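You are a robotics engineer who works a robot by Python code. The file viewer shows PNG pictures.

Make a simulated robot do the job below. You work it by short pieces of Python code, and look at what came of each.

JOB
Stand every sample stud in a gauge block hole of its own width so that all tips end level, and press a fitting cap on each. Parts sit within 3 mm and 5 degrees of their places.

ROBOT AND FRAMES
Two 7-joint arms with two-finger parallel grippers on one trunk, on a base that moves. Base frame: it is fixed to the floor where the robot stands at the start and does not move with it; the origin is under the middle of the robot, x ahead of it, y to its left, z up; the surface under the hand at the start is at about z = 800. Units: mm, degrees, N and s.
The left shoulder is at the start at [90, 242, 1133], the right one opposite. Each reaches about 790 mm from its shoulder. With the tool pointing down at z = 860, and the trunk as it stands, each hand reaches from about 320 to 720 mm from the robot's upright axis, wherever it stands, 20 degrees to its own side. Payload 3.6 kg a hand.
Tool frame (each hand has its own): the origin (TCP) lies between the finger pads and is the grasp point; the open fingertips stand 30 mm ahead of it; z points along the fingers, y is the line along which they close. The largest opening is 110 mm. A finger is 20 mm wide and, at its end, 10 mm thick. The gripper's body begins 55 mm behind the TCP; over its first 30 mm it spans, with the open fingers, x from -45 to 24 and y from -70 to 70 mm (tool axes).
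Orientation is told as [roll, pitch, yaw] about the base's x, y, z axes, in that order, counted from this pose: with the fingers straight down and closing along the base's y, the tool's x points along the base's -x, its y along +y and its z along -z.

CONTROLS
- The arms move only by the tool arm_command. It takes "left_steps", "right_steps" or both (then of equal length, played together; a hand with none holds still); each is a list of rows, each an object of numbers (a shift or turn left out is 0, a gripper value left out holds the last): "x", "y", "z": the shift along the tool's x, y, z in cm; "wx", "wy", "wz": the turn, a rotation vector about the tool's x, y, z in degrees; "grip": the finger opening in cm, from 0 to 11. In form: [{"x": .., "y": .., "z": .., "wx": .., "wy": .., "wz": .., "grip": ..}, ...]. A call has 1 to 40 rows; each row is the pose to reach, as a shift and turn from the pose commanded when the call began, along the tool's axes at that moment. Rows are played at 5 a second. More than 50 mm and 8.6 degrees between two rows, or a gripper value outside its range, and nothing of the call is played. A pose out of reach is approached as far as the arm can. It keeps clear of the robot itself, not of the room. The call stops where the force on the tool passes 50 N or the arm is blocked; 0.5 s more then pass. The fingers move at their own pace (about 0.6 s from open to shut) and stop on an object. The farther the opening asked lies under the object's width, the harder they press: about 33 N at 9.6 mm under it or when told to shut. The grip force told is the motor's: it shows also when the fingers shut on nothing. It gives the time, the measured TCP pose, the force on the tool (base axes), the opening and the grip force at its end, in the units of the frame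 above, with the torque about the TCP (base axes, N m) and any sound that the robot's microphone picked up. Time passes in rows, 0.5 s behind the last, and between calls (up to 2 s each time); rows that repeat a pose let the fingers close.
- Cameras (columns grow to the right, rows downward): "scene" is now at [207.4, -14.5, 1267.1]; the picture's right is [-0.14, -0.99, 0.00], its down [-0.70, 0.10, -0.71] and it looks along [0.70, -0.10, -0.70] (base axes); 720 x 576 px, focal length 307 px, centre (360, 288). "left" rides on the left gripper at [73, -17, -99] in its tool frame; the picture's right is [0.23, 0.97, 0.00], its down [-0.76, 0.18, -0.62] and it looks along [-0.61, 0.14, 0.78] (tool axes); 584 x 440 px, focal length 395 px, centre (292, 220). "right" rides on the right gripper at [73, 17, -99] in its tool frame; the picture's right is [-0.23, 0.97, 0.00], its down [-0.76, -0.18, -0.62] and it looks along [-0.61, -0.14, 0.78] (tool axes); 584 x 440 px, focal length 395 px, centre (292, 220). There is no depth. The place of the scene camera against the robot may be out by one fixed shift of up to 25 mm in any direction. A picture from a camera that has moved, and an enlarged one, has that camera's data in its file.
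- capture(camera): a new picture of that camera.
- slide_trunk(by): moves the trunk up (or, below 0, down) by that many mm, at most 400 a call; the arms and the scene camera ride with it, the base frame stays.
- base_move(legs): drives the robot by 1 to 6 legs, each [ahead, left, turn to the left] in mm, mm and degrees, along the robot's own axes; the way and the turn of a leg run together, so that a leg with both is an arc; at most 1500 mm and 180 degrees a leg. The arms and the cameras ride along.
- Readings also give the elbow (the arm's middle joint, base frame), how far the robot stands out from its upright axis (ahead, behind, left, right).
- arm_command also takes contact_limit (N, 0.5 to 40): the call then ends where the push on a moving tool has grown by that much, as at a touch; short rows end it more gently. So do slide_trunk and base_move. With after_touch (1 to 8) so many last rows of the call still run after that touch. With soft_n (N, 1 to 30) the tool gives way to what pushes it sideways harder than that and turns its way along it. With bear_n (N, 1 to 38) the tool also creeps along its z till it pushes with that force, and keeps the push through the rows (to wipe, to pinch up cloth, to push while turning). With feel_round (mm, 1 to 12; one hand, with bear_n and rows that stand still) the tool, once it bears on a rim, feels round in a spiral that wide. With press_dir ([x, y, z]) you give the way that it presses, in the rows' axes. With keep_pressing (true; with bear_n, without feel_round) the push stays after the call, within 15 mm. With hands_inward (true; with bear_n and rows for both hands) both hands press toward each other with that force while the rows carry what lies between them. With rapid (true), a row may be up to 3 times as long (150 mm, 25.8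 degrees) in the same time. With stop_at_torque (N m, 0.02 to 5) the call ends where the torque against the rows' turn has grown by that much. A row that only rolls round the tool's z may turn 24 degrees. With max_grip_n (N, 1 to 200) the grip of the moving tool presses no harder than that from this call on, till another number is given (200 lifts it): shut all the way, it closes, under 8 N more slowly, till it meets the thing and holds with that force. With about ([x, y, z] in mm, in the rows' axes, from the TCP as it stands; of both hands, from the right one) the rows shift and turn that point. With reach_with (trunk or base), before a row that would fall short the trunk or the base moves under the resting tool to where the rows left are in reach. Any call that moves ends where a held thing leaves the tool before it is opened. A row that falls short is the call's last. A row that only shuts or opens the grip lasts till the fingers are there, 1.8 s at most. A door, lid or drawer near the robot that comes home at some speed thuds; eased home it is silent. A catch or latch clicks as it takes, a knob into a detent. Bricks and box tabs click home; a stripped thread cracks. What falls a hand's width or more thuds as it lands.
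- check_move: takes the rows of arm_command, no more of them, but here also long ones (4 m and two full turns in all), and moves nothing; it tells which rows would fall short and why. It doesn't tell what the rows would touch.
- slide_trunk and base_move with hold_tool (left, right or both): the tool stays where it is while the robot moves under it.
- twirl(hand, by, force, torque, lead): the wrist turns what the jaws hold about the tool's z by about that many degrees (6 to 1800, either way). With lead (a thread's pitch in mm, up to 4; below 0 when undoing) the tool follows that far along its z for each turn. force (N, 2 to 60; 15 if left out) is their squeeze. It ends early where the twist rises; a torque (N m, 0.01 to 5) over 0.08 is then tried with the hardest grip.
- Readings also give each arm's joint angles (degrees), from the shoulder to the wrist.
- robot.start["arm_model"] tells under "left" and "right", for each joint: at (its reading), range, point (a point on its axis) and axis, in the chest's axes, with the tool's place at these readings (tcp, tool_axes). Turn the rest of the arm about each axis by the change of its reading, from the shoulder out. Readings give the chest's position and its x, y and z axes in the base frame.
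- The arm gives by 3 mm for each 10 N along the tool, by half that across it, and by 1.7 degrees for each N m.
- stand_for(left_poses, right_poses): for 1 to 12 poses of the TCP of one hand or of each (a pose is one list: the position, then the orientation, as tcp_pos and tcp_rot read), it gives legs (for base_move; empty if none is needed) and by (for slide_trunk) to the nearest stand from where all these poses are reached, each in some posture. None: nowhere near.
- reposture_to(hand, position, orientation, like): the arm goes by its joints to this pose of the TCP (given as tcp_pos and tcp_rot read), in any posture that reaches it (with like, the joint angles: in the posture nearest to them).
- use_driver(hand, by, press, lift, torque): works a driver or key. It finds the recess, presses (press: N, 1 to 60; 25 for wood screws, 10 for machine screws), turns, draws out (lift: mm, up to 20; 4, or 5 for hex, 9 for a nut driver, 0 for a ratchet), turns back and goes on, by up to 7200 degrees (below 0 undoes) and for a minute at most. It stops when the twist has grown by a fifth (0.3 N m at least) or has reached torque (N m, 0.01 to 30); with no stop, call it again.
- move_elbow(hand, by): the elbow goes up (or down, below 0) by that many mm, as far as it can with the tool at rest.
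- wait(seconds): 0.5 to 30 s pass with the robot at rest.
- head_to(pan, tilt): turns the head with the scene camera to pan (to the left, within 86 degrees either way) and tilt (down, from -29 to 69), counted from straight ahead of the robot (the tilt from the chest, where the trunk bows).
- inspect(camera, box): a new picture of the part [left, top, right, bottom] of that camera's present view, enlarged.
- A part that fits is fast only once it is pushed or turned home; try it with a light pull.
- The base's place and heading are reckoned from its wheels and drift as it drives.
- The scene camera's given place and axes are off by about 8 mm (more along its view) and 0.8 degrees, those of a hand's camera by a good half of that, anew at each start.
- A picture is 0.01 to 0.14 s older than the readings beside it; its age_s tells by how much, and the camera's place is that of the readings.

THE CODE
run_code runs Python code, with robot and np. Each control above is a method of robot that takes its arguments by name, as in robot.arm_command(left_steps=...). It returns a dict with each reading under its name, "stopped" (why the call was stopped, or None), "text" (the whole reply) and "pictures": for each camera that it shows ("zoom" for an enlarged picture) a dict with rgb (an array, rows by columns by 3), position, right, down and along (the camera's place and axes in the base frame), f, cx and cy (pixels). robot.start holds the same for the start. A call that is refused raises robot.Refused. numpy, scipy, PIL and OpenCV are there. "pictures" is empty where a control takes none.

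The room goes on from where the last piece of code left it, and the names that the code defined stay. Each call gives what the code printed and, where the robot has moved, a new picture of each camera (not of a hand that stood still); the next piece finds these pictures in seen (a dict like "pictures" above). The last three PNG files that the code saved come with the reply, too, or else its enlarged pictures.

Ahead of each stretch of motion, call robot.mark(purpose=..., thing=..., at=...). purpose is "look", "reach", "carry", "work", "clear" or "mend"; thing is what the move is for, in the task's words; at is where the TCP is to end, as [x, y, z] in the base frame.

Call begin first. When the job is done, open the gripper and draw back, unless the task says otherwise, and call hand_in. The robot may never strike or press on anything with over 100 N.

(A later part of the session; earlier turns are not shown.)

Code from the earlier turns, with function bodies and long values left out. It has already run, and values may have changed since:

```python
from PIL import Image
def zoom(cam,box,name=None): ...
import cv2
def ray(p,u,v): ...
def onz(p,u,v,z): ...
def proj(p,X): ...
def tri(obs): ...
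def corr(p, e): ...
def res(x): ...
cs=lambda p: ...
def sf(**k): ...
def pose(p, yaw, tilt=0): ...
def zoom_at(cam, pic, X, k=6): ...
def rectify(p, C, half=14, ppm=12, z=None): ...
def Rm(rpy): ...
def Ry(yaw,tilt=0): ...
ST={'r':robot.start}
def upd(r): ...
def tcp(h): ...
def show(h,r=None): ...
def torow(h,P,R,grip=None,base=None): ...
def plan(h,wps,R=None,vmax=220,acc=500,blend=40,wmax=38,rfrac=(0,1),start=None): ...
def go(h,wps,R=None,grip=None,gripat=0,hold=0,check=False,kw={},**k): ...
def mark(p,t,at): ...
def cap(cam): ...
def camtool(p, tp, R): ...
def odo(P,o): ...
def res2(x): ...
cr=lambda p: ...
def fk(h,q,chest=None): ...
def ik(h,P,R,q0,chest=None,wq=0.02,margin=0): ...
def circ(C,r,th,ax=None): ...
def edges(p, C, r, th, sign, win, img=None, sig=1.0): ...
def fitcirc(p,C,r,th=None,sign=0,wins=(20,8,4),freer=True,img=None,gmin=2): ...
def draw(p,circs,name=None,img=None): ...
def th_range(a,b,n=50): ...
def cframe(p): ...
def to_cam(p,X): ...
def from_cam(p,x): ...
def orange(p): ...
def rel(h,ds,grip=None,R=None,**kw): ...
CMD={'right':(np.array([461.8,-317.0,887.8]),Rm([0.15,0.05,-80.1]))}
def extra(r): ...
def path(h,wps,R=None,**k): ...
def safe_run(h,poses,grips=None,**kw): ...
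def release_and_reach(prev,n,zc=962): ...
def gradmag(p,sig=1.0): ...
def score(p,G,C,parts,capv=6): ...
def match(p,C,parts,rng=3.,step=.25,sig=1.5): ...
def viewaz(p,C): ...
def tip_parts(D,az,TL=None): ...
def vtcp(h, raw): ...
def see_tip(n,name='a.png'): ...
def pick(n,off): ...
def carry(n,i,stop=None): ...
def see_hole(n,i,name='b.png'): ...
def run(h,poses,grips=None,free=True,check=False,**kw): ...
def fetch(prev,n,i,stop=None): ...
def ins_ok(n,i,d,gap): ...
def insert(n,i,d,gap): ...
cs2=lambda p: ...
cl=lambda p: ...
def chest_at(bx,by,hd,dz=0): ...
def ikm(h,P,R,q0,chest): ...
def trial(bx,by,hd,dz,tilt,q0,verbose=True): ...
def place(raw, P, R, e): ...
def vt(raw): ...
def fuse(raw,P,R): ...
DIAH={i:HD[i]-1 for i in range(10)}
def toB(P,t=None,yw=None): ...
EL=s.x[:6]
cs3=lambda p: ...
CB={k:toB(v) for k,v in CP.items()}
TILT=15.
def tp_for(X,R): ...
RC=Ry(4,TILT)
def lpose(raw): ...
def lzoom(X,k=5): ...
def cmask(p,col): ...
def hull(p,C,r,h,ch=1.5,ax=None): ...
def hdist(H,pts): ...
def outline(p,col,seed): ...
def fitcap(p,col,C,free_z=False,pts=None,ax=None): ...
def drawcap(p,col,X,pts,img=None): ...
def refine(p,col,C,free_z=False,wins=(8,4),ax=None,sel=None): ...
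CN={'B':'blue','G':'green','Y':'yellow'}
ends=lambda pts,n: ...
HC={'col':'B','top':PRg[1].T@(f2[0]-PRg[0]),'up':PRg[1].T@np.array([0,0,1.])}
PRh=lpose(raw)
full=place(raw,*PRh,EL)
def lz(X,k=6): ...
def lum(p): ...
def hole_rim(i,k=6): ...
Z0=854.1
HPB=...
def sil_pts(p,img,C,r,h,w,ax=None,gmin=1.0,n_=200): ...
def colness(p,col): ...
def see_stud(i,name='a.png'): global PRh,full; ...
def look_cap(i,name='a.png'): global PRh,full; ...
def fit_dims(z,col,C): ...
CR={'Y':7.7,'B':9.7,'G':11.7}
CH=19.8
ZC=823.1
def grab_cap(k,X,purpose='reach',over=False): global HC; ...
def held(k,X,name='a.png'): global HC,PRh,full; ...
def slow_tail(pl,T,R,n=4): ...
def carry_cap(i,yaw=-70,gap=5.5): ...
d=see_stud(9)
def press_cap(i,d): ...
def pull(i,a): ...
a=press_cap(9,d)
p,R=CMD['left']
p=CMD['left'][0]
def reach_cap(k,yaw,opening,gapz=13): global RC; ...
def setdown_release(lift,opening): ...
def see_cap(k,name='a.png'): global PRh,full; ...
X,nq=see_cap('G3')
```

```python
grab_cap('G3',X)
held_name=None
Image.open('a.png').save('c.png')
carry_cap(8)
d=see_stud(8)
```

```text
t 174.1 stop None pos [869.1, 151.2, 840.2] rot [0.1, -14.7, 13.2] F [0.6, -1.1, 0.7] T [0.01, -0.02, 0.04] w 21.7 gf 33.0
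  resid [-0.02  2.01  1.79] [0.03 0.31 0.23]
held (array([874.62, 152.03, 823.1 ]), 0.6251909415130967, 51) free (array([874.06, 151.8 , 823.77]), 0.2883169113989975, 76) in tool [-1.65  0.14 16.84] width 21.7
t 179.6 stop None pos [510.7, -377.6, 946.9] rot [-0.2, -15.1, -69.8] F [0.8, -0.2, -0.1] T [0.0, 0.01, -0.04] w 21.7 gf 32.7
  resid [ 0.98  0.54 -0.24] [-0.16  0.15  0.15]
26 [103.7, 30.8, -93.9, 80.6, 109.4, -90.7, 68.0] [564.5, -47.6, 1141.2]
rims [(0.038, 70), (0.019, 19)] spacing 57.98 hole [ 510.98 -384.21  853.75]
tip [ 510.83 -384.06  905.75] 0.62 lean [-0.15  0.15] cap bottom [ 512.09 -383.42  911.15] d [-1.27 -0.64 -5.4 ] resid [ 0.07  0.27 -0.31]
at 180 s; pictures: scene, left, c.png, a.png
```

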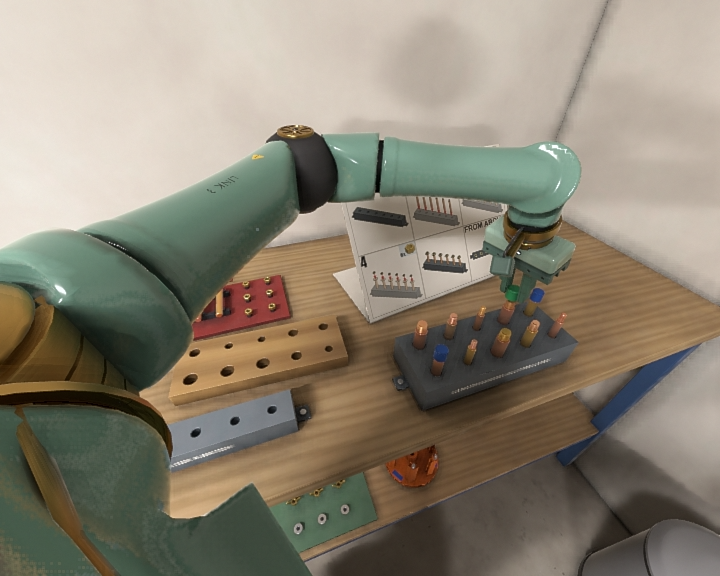

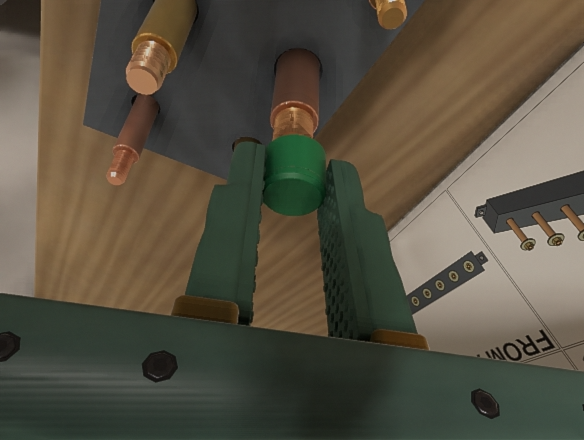

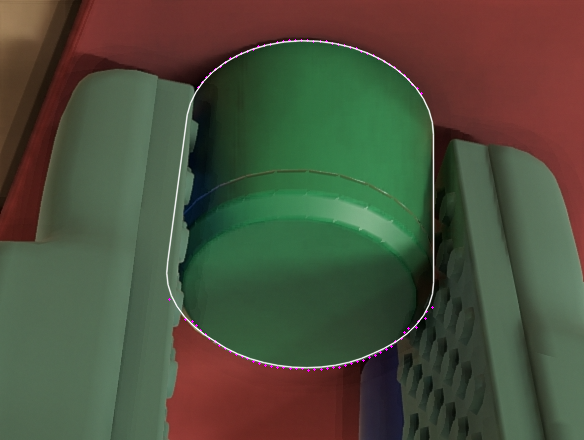

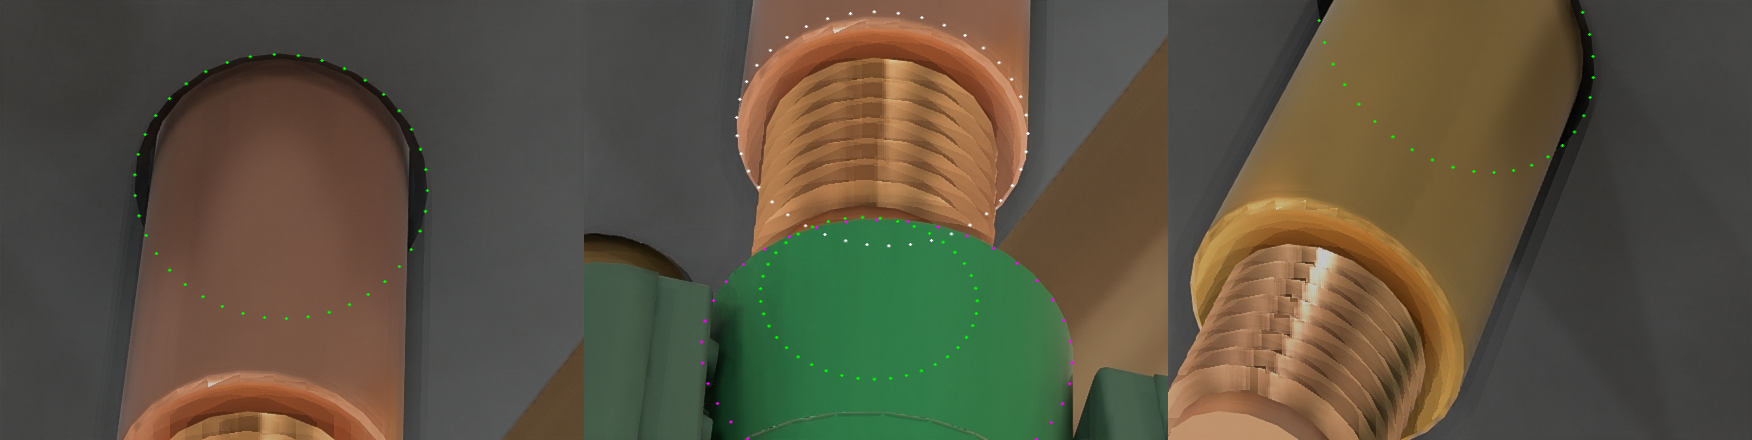

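```python
def see_stud(i,name='a.png'):
    global full,PRh
    raw=cap('left'); PRh=lpose(raw); full=place(raw,*PRh,EL)
    j=(i+5)%10; zs_={}; o={}
    for k in (i,j): zs_[k]=lz(np.r_[HPB[k],Z0+3],6)
    def rim(k,zt,wins):
        z=zs_[k]; C=np.r_[HPB[k],zt]; az=viewaz(z,C)
        return fitcirc(z,C,DIAH[k]/2+1.35,th=th_range(az+95,az+265,70),sign=1,wins=wins,freer=False,img=np.log(z['rgb'][...,2].astype(float)+5)*60,gmin=1)
    o[i]=rim(i,Z0,(30,12,5,3)); cam=full['position']
    try:
        o[j]=rim(j,Z0,(30,12,5,3)); sp=np.linalg.norm(o[i][0]-o[j][0])
        if abs(sp-58.05)>.7 or o[j][3]<15: sp=58.05
    except Exception: sp=58.05
    Hc=cam+(o[i][0]-cam)*58.1/sp
    print('rims',[(round(o[k][2],3),o[k][3]) for k in o],'spacing',round(sp,2),'hole',Hc)
    D=DIAH[i]; z=lz(Hc+[0,0,44],6); az=viewaz(z,Hc); C=Hc+[0,0,52]
    parts=[(-16.5,D/2,np.r_[th_range(az+50,az+95,25),th_range(az-95,az-50,25)]),(-21,D/2,np.r_[th_range(az+84,az+88,5),th_range(az-88,az-84,5)]),(-16,D/2-2,th_range(az+130,az+230,20))]
    Ct,s_=match(z,C,parts,rng=1.5,step=.15,sig=1.2)
    topW=PRh[0]+PRh[1]@HC['top']; bot=topW-PRh[1]@HC['up']*CH
    d=Ct-bot; print('tip',Ct,round(s_,2),'lean',(Ct-C)[:2],'cap bottom',bot,'d',d,'resid',PRh[0]-CMD['left'][0])
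    a=draw(zs_[i],[(o[i][0],o[i][1],(0,255,0))]); b=draw(z,[(Ct,D/2-3,(0,255,0)),(Ct-[0,0,16.5],D/2,(255,255,255)),(bot,CR[HC['col']],(255,0,255))])
    Image.fromarray(np.hstack([a,b])).save(name); return d
d=see_stud(8)
def pull(i,a):
    p,R=CMD['left']; ext=np.hypot(*(p[:2]-[305,128])); extra_=np.clip((ext-360)/240*3,0,3)
    CMD['left']=(p-[0,0,extra_],R); p=CMD['left'][0]; top=np.r_[p[:2],a+3.8]
    mark('work','cap (%s), light pull'%CN[HC['col']],top)
    run('left',[(p+(top-p)*f,R) for f in (.45,.8,1)],free=False)
    b=(tcp('left')[0][2]+vt(cap('left'))[0][2])/2; look_cap(i,'b.png'); print('  lifted',b-a)
    CMD['left']=(np.r_[p[:2],(b*2+top[2])/3],R); return CMD['left'][0][2]-a
assert np.linalg.norm(d[:2]-[-1,-1.1])<.8
a=press_cap(8,d); lift=pull(8,a)
```

```text
rims [(0.037, 70), (0.019, 19)] spacing 57.98 hole [ 510.98 -384.21  853.75]
tip [ 511.09 -384.47  905.75] 0.66 lean [ 0.11 -0.26] cap bottom [ 512.09 -383.42  911.15] d [-1.01 -1.05 -5.4 ] resid [ 0.07  0.27 -0.31]
t 180.7 stop None pos [508.7, -379.9, 939.9] rot [-0.2, -15.1, -69.8] F [0.5, -0.4, 0.4] T [0.04, 0.05, -0.01] w 21.7 gf 32.6
  resid [-0.09 -0.92  1.01] [-0.13  0.12  0.12]
  entered 1.851262505260138
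t 182.3 stop None pos [510.1, -378.5, 924.4] rot [0.2, -15.6, -69.8] F [4.0, 1.6, 21.2] T [0.1, -0.17, 0.01] w 21.7 gf 33.2
  >> ['heard: snap']
  cmd reset
  seated 16.722149245140713
t 183.3 stop None pos [510.1, -378.7, 929.1] rot [0.3, -15.3, -69.7] F [2.9, -1.0, -2.1] T [-0.01, -0.21, -0.01] w 21.7 gf 32.9
  resid [1.31 0.28 0.64] [-0.15 -0.4   0.35]
fused [ 509.12 -378.75  928.73]
  lifted 4.199987259039858
at 183 s; pictures: scene, left, a.png, b.png
```

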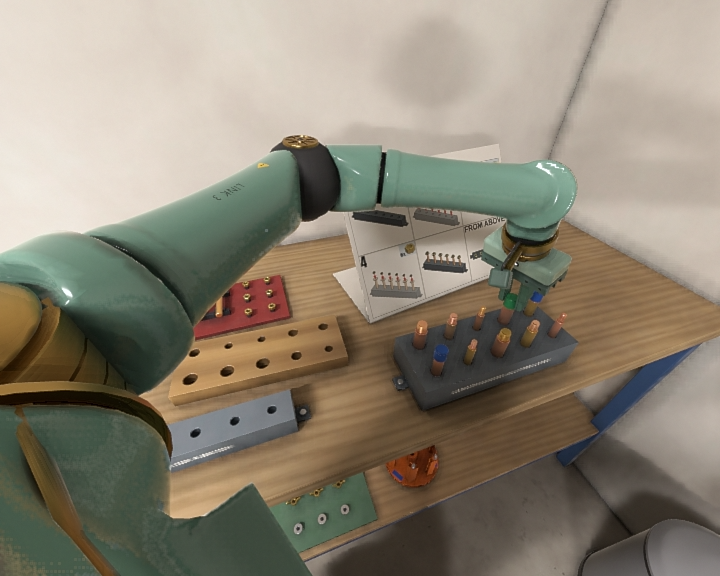

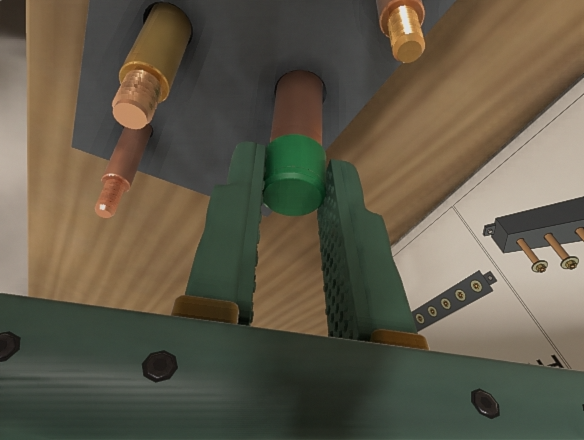

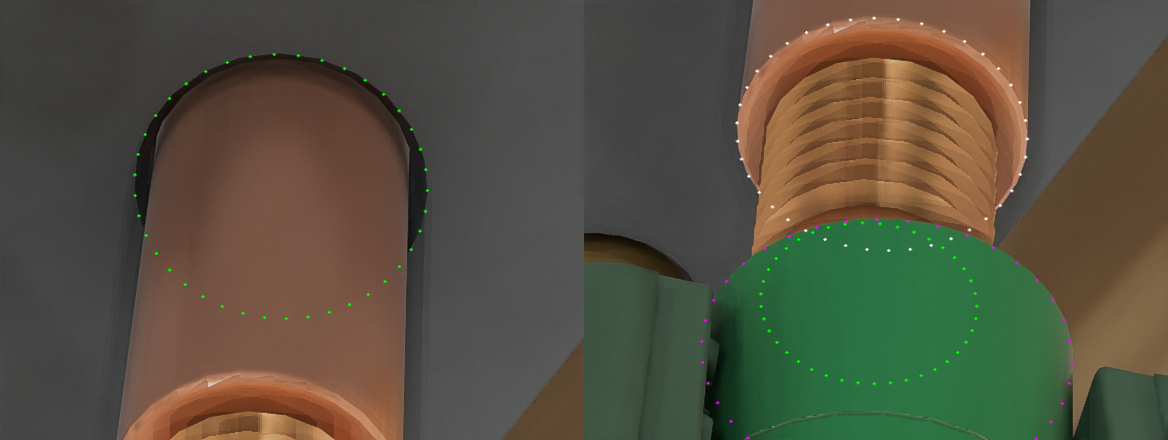

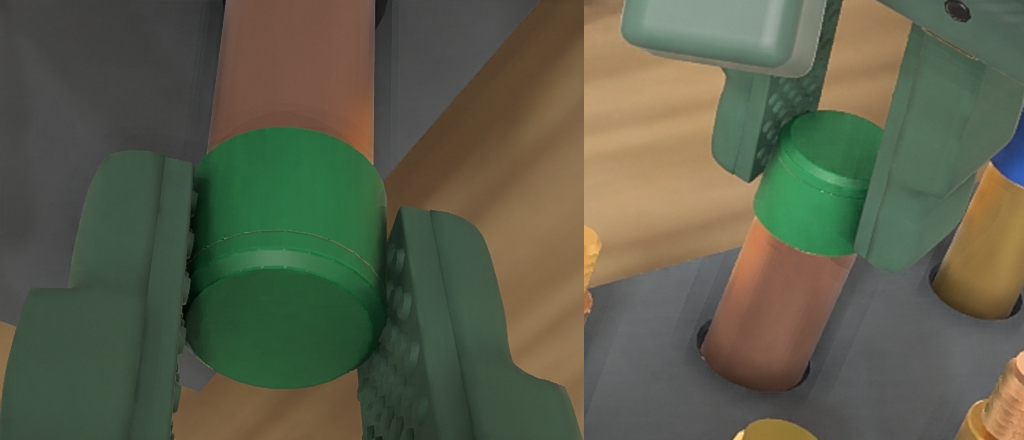

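```python
setdown_release(lift,32)
reach_cap('Y3',4,24)
X,nq=see_cap('Y3','c.png')
if nq>100 and np.linalg.norm(X-CB['Y3'])<5:
    grab_cap('Y3',X); Image.open('a.png').save('b.png'); carry_cap(4); d=see_stud(4)
```

```text
t 184.2 stop None pos [509.4, -379.0, 924.7] rot [-0.4, -15.0, -69.7] F [-0.4, -0.3, 0.5] T [-0.01, 0.03, 0.01] w 31.9 gf 0.1
  resid [ 0.61 -0.02  0.64] [-0.1   0.33  0.17]
t 189.8 stop None pos [903.2, 140.9, 867.8] rot [0.2, -14.8, 3.9] F [-0.2, -0.6, 0.2] T [0.0, 0.01, 0.0] w 24.1 gf 0.0
  resid [-0.16 -0.38  0.08] [ 0.18  0.21 -0.05]
26 [107.6, 86.1, -116.2, 55.8, 113.1, -72.6, 55.3]
cap (array([910.54, 141.81, 823.1 ]), 0.253365648019269, 154) free (array([910.74, 141.87, 822.86]), 0.2503812082417767, 152) prior [909.3 141.7 823.1] resid [ 0.32 -0.58  0.22]
t 191.7 stop None pos [905.1, 141.6, 838.7] rot [0.2, -14.8, 3.9] F [-0.5, -1.0, 0.7] T [0.0, 0.03, -0.04] w 14.2 gf 33.3
  resid [ 0.65 -0.09  0.29] [ 0.18  0.21 -0.05]
held (array([912.6 , 142.35, 823.1 ]), 0.9454480665274048, 40) free (array([911.73, 142.04, 824.02]), 0.23839361667582715, 67) in tool [-3.78  0.39 16.78] width 14.2
t 197.6 stop None pos [456.3, -437.4, 947.2] rot [0.0, -15.0, -70.2] F [0.1, 0.7, 0.1] T [-0.01, 0.03, 0.04] w 14.2 gf 32.6
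  resid [1.11 1.16 0.67] [-0.  -0.  -0.2]
28 [101.8, 15.6, -91.4, 65.1, 108.9, -92.4, 67.9] [510.1, -108.9, 1136.6]
rims [(0.02, 70), (0.037, 70)] spacing 57.99 hole [ 458.81 -445.39  853.78]
tip [ 459.22 -445.65  905.78] 0.7 lean [ 0.41 -0.26] cap bottom [ 458.67 -445.47  912.02] d [ 0.55 -0.18 -6.25] resid [0.21 0.31 0.39]
at 198 s; pictures: scene, left, c.png, b.png, a.png
```

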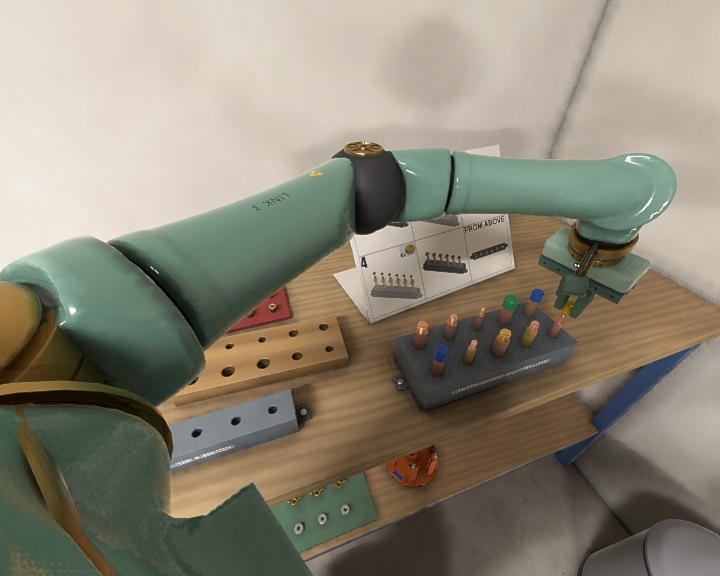

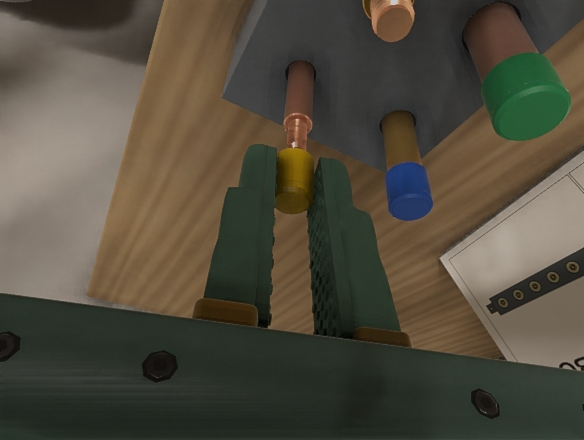

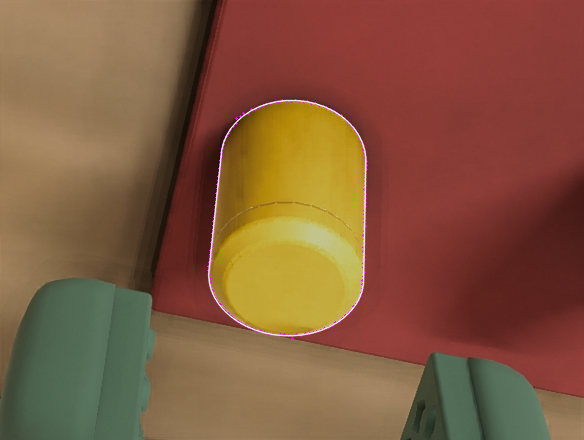

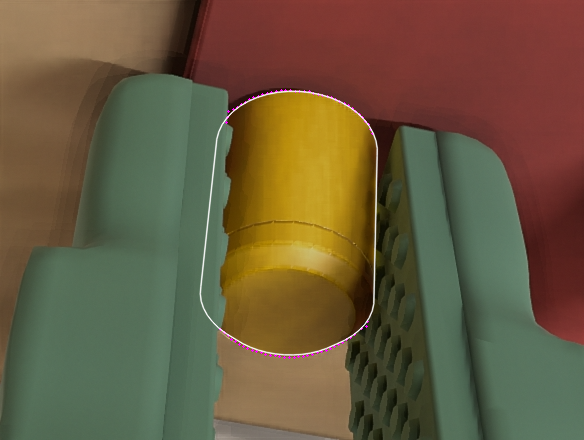

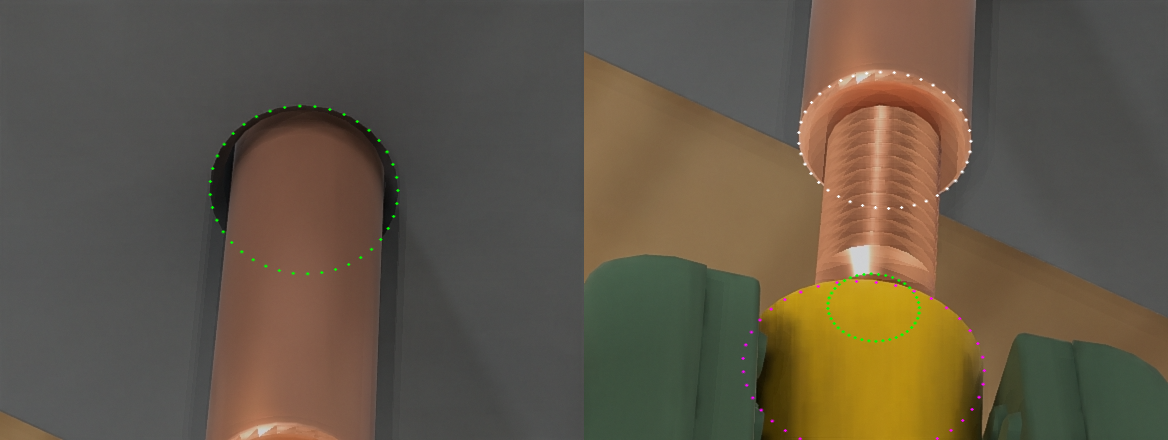

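```python
BIAS=np.array([0.1,-0.4,0])
a=press_cap(4,d+BIAS); lift=pull(4,a)
```

```text
t 198.8 stop None pos [456.2, -438.6, 937.9] rot [-0.2, -14.9, -70.1] F [0.4, -0.2, 0.7] T [-0.01, -0.01, -0.03] w 14.2 gf 33.5
  resid [0.21 0.19 0.28] [ 0.03  0.22 -0.11]
  entered 2.8868194012754884
t 200.4 stop None pos [455.6, -439.0, 922.4] rot [0.0, -15.6, -70.1] F [1.4, 0.6, 20.6] T [-0.1, -0.14, -0.03] w 14.2 gf 33.1
  >> ['heard: snap']
  cmd reset
  seated 18.252949130000843
t 201.4 stop None pos [455.7, -441.1, 928.5] rot [0.1, -15.1, -70.2] F [0.7, -0.5, -0.8] T [0.0, -0.06, 0.03] w 14.2 gf 32.8
  resid [-0.29 -2.31  2.15] [-0.06 -0.12 -0.13]
fused [ 456.18 -439.99  927.67]
  lifted 5.784851221336567
at 201 s; pictures: scene, left, b.png
```

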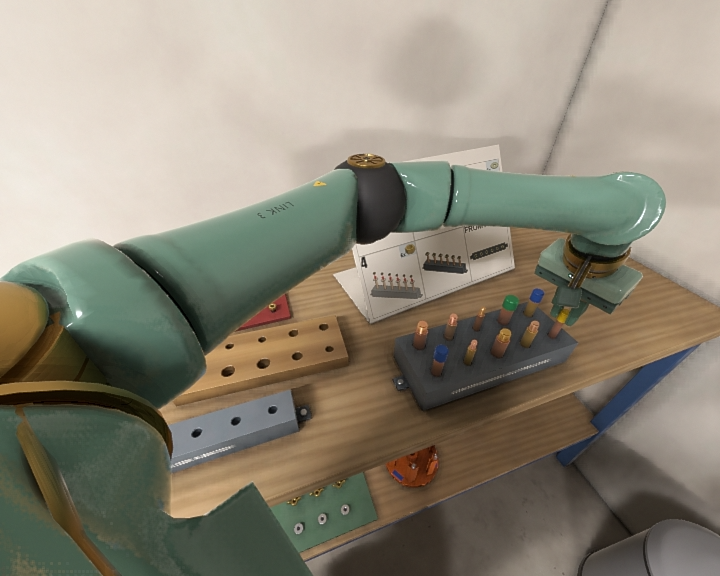

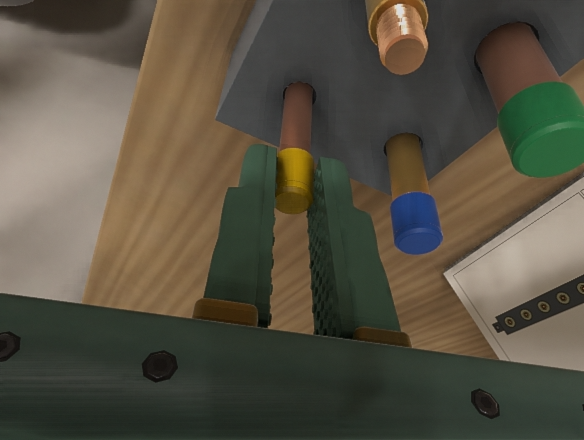

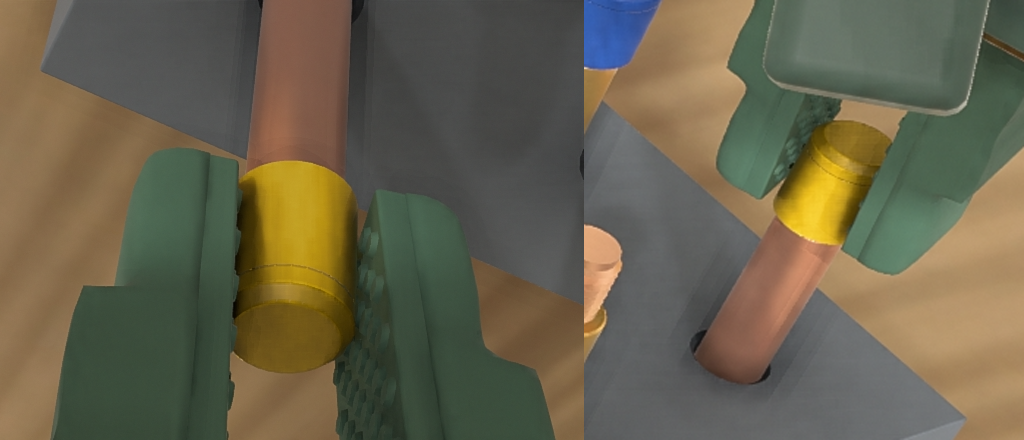

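```python
setdown_release(lift,25)
CB['Y2']=CB['Y2']+[1,-.3,0]; CB['B2']=CB['B2']+[1,-.3,0]
reach_cap('Y2',-8,20.8,gapz=11)
XB2,_=see_cap('B2','b.png')
X,nq=see_cap('Y2','c.png'); print(np.linalg.norm(X-XB2), PRh[1].T@(X-PRh[0]), PRh[1].T@(XB2-PRh[0]))
```

```text
t 202.2 stop None pos [454.8, -437.0, 923.3] rot [0.2, -15.2, -70.2] F [-0.5, 0.1, -0.5] T [-0.02, -0.03, -0.02] w 25.2 gf 0.2
  resid [-1.19  1.79  1.35] [-0.12 -0.25 -0.11]
t 208.3 stop None pos [901.7, 215.8, 867.2] rot [0.3, -14.8, -8.0] F [0.3, -0.4, -0.1] T [0.0, -0.02, -0.02] w 21.4 gf 0.1
  resid [ 0.34 -0.35  1.48] [0.31 0.16 0.08]
29 [117.6, 94.7, -122.9, 53.5, 115.9, -72.0, 31.1]
cap (array([902.55, 181.42, 823.1 ]), 0.6790246060375722, 138) free (array([902.07, 181.56, 823.72]), 0.2556509638850235, 159) prior [902.27 182.17 823.1 ] resid [-0.49 -0.08  0.57]
cap (array([907.55, 214.72, 823.1 ]), 0.27513911797508683, 154) free (array([907.27, 214.71, 823.43]), 0.2485166992252914, 151) prior [907.25 215.33 823.1 ] resid [-0.49 -0.08  0.57]
33.67744620573771 [ 4.65 -0.48 43.75] [  4.94 -34.15  43.57]
at 208 s; pictures: scene, left, b.png, c.png
```

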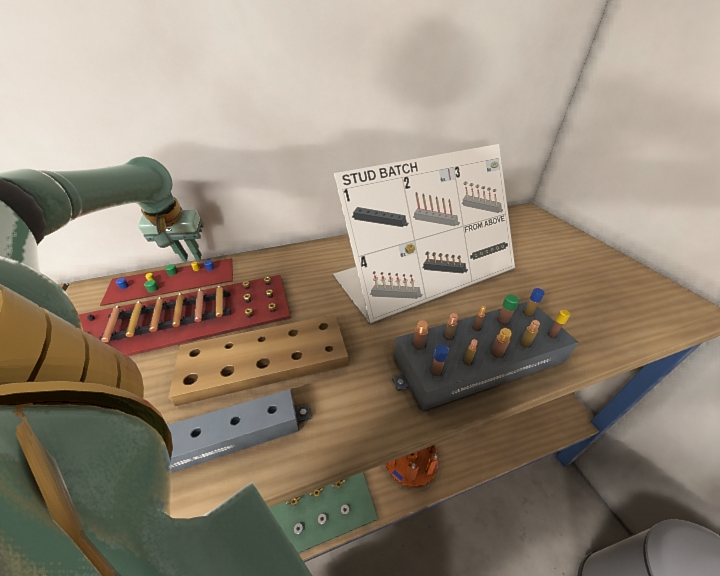

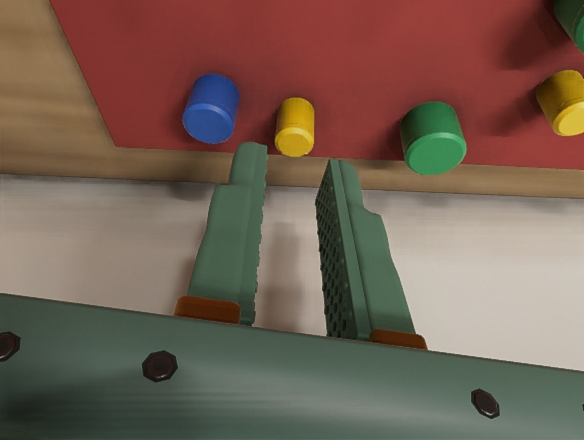

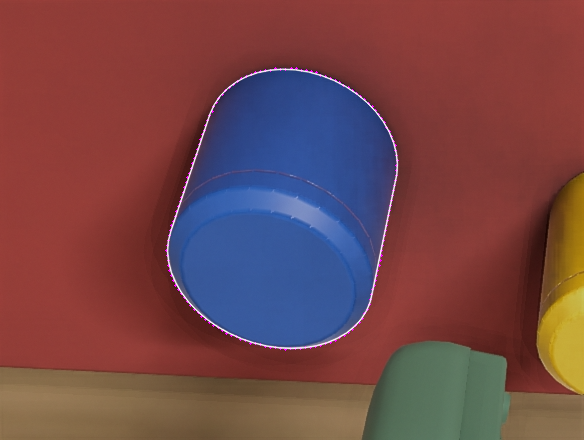

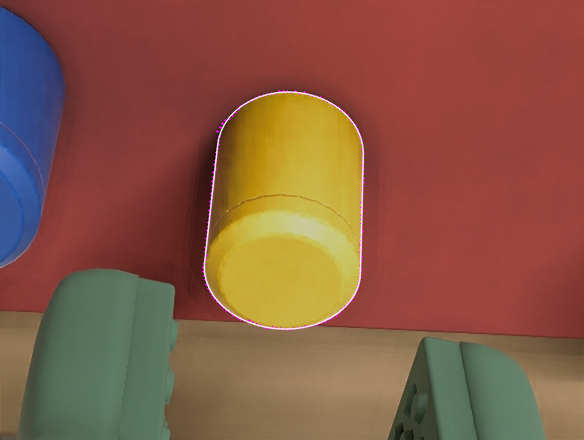

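```python
p,R=CMD['left']; T=tp_for([X[0],X[1]+.5,816.3],RC)-0.5*(PRh[0]-p)
mark('reach','cap (yellow)',T)
r=run('left',[(np.r_[T[:2],p[2]+(T[2]-p[2])*f],RC) for f in (.15,.35,.55,.75,.92,1)],free=False,contact_limit=3)
assert not r['stopped']
run('left',[(T,RC)],[3.4],free=False)
held('Y2',X,'b.png'); carry_cap(7); d=see_stud(7)
```

```text
t 210.0 stop None pos [901.7, 216.5, 839.0] rot [0.3, -14.9, -8.0] F [-0.6, -0.9, -0.2] T [-0.01, 0.0, 0.04] w 21.4 gf 0.1
  resid [-0.2   0.41  0.77] [0.3  0.06 0.08]
t 210.6 stop None pos [900.8, 216.0, 838.4] rot [0.3, -14.8, -8.1] F [-0.1, 0.4, -0.6] T [-0.01, 0.05, 0.03] w 14.1 gf 32.8
  resid [-1.1  -0.09  0.17] [ 0.32  0.16 -0.02]
held (array([908.32, 215.4 , 823.1 ]), 1.0210510297842461, 37) free (array([907.31, 215.35, 824.17]), 0.23522646192418506, 64) in tool [-3.17  0.31 16.68] width 14.1
t 216.2 stop None pos [505.8, -319.9, 947.0] rot [0.0, -14.9, -70.0] F [-1.2, -0.3, 0.2] T [0.01, 0.0, 0.03] w 14.1 gf 33.1
  resid [ 1.01 -0.96  0.41] [0.09 0.03 0.  ]
26 [100.2, 40.6, -88.8, 96.9, 107.5, -96.3, 76.2] [587.8, -2.6, 1129.0]
rims [(0.02, 70), (0.033, 21)] spacing 58.0 hole [ 507.76 -325.32  853.81]
tip [ 508.17 -325.14  905.81] 0.7 lean [0.41 0.19] cap bottom [ 507.97 -326.11  911.37] d [ 0.2   0.97 -5.55] resid [ 0.22 -0.15 -0.21]
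at 216 s; pictures: scene, left, b.png, a.png
```

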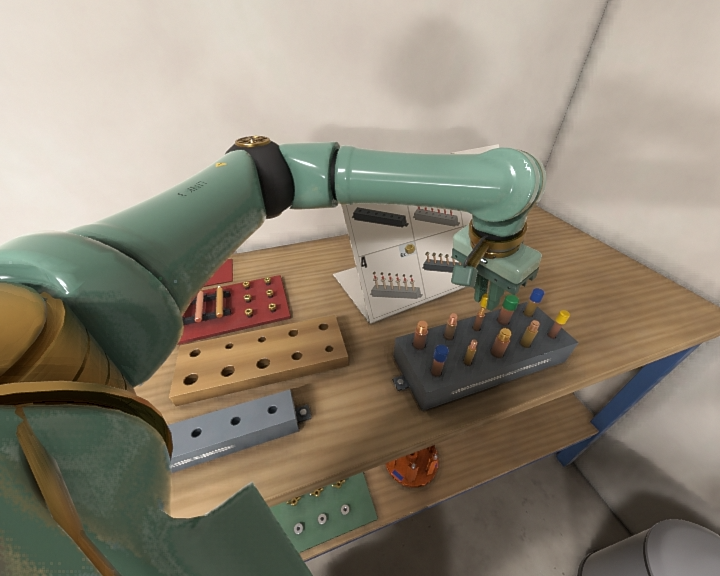

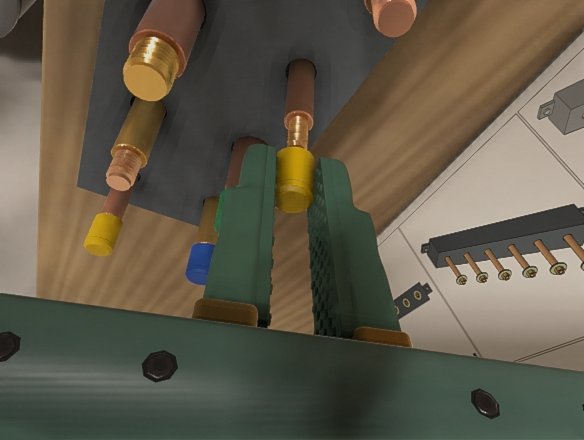

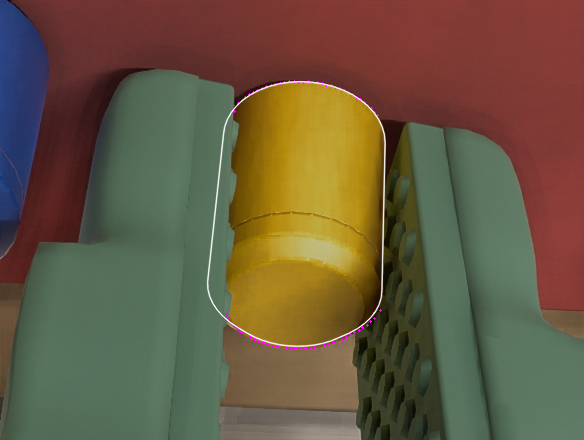

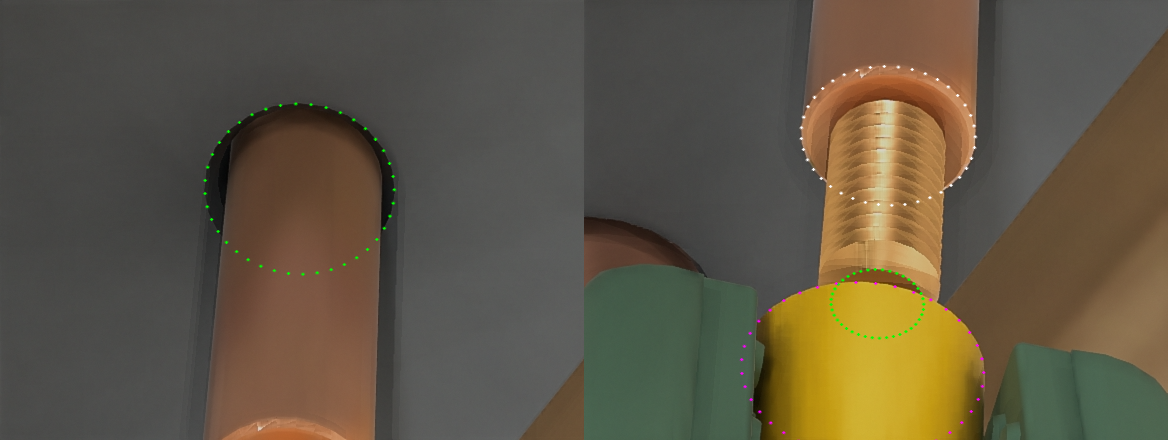

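```python
a=press_cap(7,d+BIAS); lift=pull(7,a)
```

```text
t 217.3 stop None pos [505.7, -319.6, 939.6] rot [0.1, -14.9, -70.0] F [-0.7, -0.3, 1.1] T [0.02, 0.0, 0.0] w 14.1 gf 32.7
  resid [ 0.47 -0.99  1.28] [ 0.11 -0.06  0.03]
  entered 1.6215467776526111
t 218.9 stop None pos [505.3, -319.9, 923.7] rot [0.2, -15.6, -69.9] F [1.7, -0.2, 19.9] T [-0.08, -0.17, 0.04] w 14.1 gf 32.7
  >> ['heard: snap']
  cmd reset
  seated 17.084701201625194
t 220.0 stop None pos [504.9, -320.0, 926.0] rot [0.3, -15.3, -69.9] F [2.3, -3.1, -2.1] T [-0.17, -0.12, 0.04] w 14.1 gf 32.6
  resid [-0.33 -1.39 -1.63] [-0.2  -0.38  0.18]
fused [ 504.91 -319.04  926.1 ]
  lifted 1.5063628351909983
at 220 s; pictures: scene, left, b.png
```

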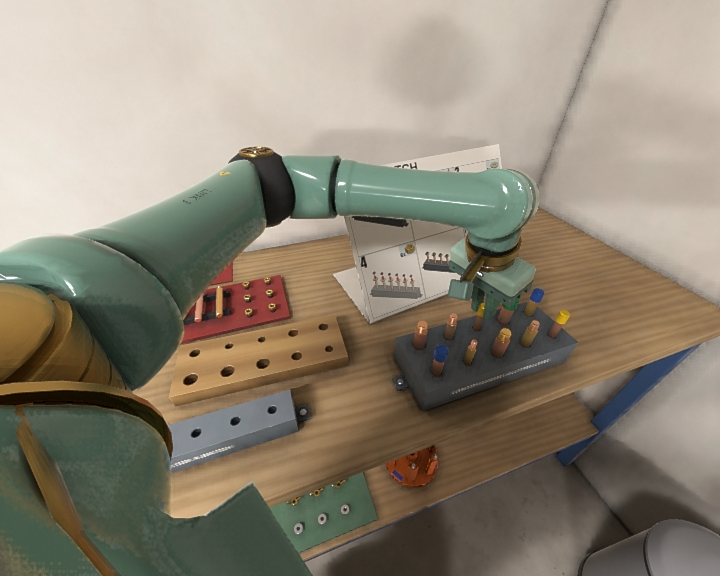

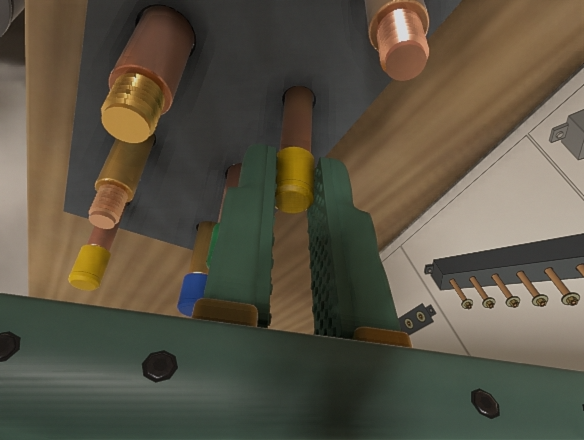

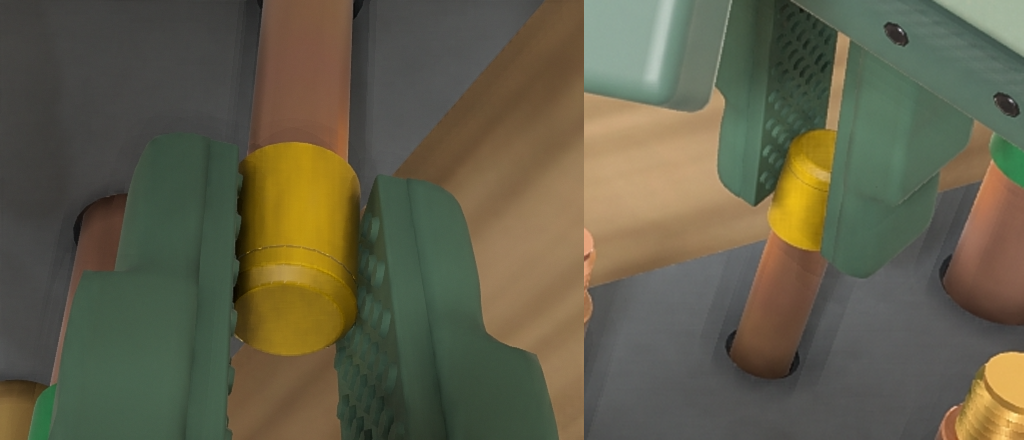

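```python
def next_cap(k,yaw,opening,i,rel_open):
    global X,d
    setdown_release(lift,rel_open); reach_cap(k,yaw,opening)
    X,nq=see_cap(k,'c.png')
    assert nq>100 and np.linalg.norm(X-CB[k])<5, 'cap fit doubtful'
    grab_cap(k,X); Image.open('a.png').save('b.png'); carry_cap(i); d=see_stud(i)
CB['B2']=XB2.copy()
next_cap('B2',0,29,3,29)
```

```text
t 220.9 stop None pos [503.1, -318.4, 923.8] rot [0.2, -15.3, -69.9] F [-0.1, 0.5, 0.0] T [0.01, 0.02, -0.02] w 29.1 gf 0.1
  resid [-2.13  0.21  0.57] [-0.23 -0.29  0.15]
t 226.4 stop None pos [898.2, 181.1, 867.3] rot [-0.3, -14.9, 0.0] F [0.4, 0.8, 0.3] T [0.03, 0.03, -0.01] w 29.1 gf 0.2
  resid [ 1.6  -0.32 -0.42] [-0.29  0.1  -0.08]
25 [104.0, 92.5, -109.8, 58.4, 112.7, -72.6, 47.3]
cap (array([901.79, 182.52, 823.1 ]), 0.25191926176958646, 160) free (array([901.61, 182.49, 823.33]), 0.24004394651687733, 157) prior [902.55 181.42 823.1 ] resid [ 0.34 -0.28 -0.09]
t 228.1 stop None pos [895.2, 182.1, 838.7] rot [-0.2, -14.8, 0.0] F [0.3, 0.4, 0.4] T [0.0, 0.06, 0.04] w 18.1 gf 32.7
  resid [-0.47 -0.57  0.14] [-0.19  0.2  -0.05]
held (array([902.77, 182.75, 823.1 ]), 0.28991297456957454, 68) free (array([902.59, 182.69, 823.26]), 0.3311558914394013, 71) in tool [-3.37  0.07 16.87] width 18.1
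t 234.0 stop None pos [450.2, -381.6, 945.6] rot [-0.1, -14.8, -69.9] F [-0.5, -0.7, 0.6] T [0.04, 0.02, 0.01] w 18.1 gf 32.8
  resid [-1.01 -0.68 -1.12] [0.15 0.16 0.07]
27 [100.0, 26.4, -88.0, 85.5, 107.1, -97.8, 79.7] [548.7, -68.2, 1127.4]
rims [(0.024, 70), (0.024, 70)] spacing 58.01 hole [ 454.37 -388.05  853.83]
tip [ 454.93 -388.24  905.83] 0.72 lean [ 0.56 -0.19] cap bottom [ 453.7  -388.55  910.94] d [ 1.23  0.31 -5.11] resid [-0.02 -0.38 -0.33]
at 234 s; pictures: scene, left, c.png, b.png, a.png
```

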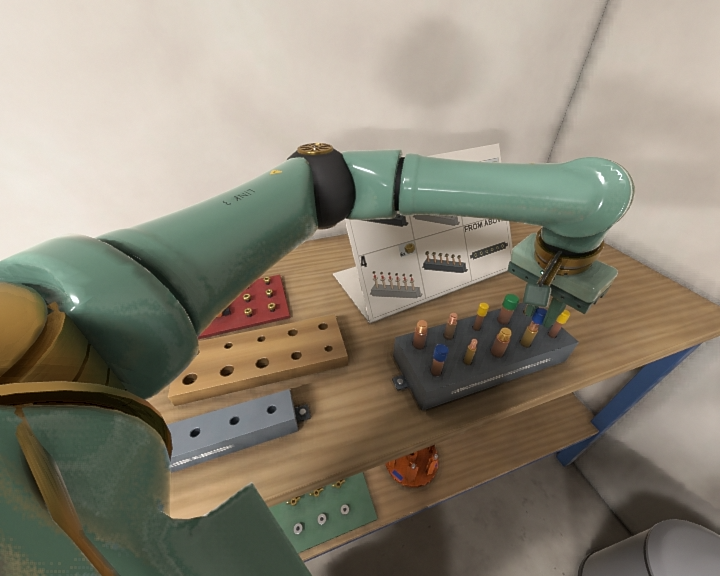

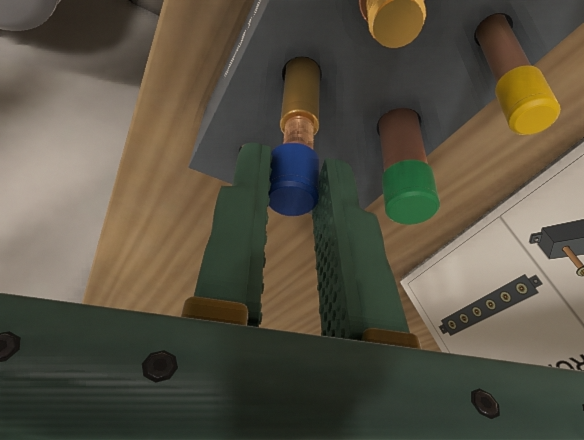

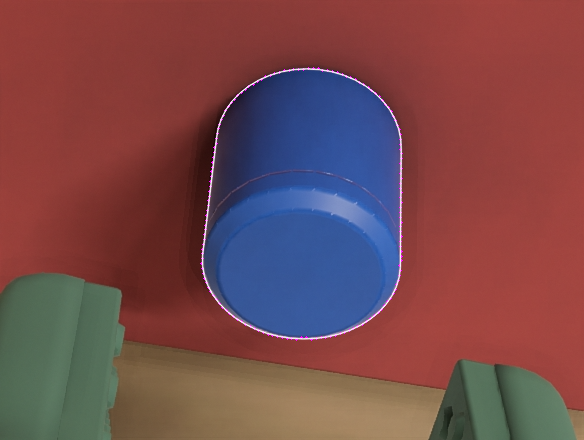

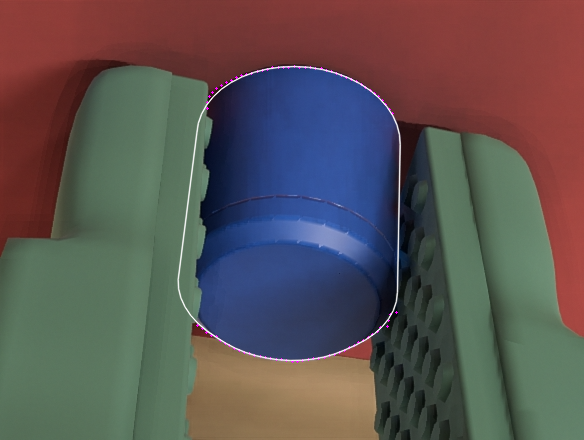

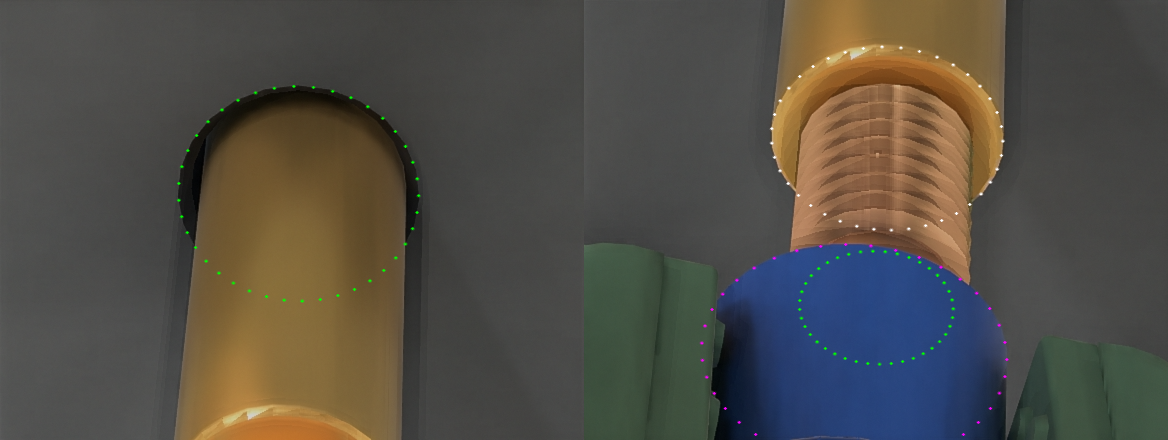

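```python
a=press_cap(3,d+BIAS*.5); lift=pull(3,a)
```

```text
t 235.2 stop None pos [451.3, -382.5, 938.4] rot [-0.1, -14.8, -69.9] F [-0.6, -0.3, 0.0] T [-0.01, -0.03, 0.0] w 18.1 gf 32.4
  resid [-0.84 -1.41 -0.19] [0.12 0.13 0.06]
  entered 2.8940729737838637
t 236.8 stop None pos [452.5, -381.3, 924.2] rot [0.0, -15.6, -69.9] F [0.6, 0.4, 20.5] T [-0.04, -0.06, 0.0] w 18.1 gf 32.6
  >> ['heard: snap']
  cmd reset
  seated 16.66364079962443
t 237.8 stop None pos [451.1, -381.3, 927.8] rot [-0.1, -15.0, -70.0] F [0.9, 0.2, -0.3] T [0.02, -0.05, 0.01] w 18.1 gf 33.3
  resid [-1.04 -0.21 -0.4 ] [-0.06  0.06 -0.04]
fused [ 451.23 -381.24  927.83]
  lifted 3.250404764542168
at 238 s; pictures: scene, left, b.png
```

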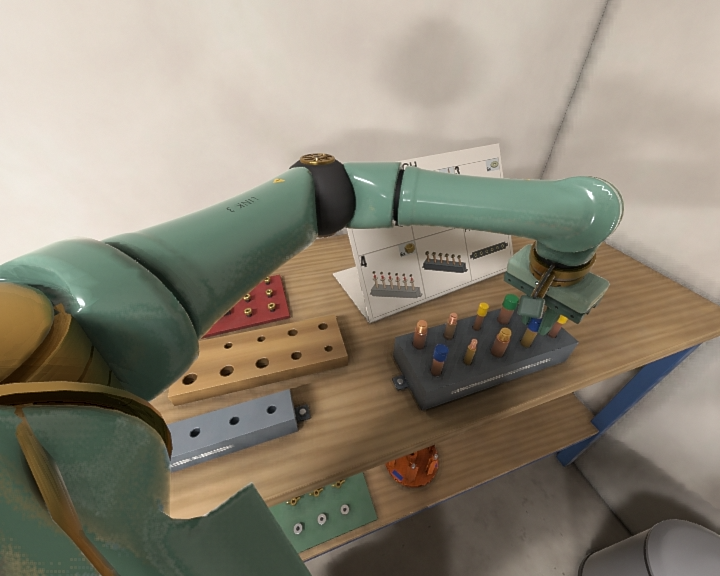

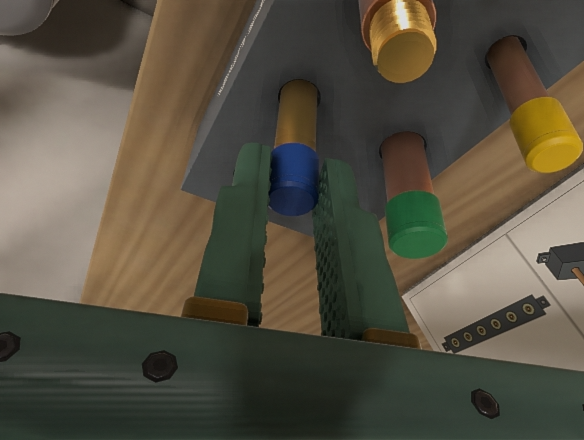

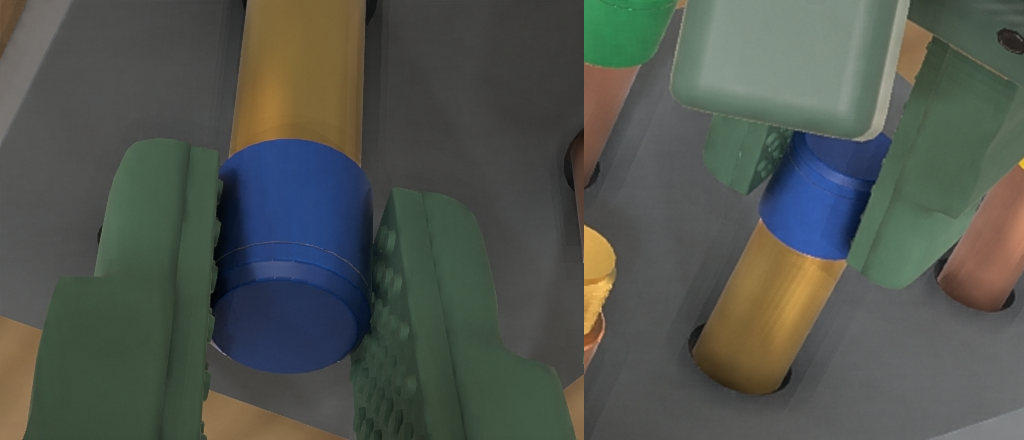

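```python
next_cap('G1',10,33,2,33)
```

```text
t 238.7 stop None pos [452.8, -381.3, 924.1] rot [-0.1, -14.9, -70.0] F [-0.2, -0.2, 0.5] T [0.01, 0.01, -0.01] w 33.1 gf 0.0
  resid [ 0.66 -0.21  0.3 ] [ 0.03  0.09 -0.04]
t 244.7 stop None pos [841.3, 302.3, 867.7] rot [-0.2, -15.2, 10.0] F [-0.1, 0.0, -0.1] T [0.06, 0.0, -0.04] w 33.1 gf 0.0
  resid [-1.08 -0.19 -0.02] [-0.16 -0.23 -0.05]
28 [130.7, 115.8, -114.7, 70.6, 96.7, -88.8, 54.8]
cap (array([848.59, 303.28, 823.1 ]), 0.48619722161234336, 140) free (array([848.31, 303.18, 823.49]), 0.2559997760673123, 149) prior [848.25 303.52 823.1 ] resid [-0.35  0.02 -0.23]
t 246.6 stop None pos [843.5, 302.2, 839.0] rot [-0.2, -15.2, 10.0] F [0.0, 0.4, -0.9] T [0.02, 0.01, 0.01] w 21.9 gf 33.0
  resid [ 0.59 -0.04  0.37] [-0.16 -0.23 -0.05]
held (array([850.  , 303.41, 823.1 ]), 0.5776717586850424, 49) free (array([849.06, 302.99, 824.27]), 0.4376112269764576, 71) in tool [-2.64  0.21 17.33] width 21.9
t 252.2 stop None pos [448.0, -324.2, 947.6] rot [-0.3, -15.1, -69.9] F [0.1, 0.4, 0.0] T [-0.02, -0.03, -0.01] w 21.9 gf 33.1
  resid [ 0.99 -0.56  0.25] [-0.19  0.24  0.02]
27 [104.8, 35.5, -94.2, 101.6, 108.0, -94.1, 85.6] [577.0, -26.5, 1144.3]
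rims [(0.022, 70), (0.023, 70)] spacing 57.83 hole [ 449.94 -329.74  853.32]
tip [ 450.13 -329.59  905.32] 0.66 lean [0.19 0.15] cap bottom [ 450.25 -330.75  912.22] d [-0.12  1.16 -6.9 ] resid [ 0.52 -0.44  0.66]
at 252 s; pictures: scene, left, c.png, b.png, a.png
```

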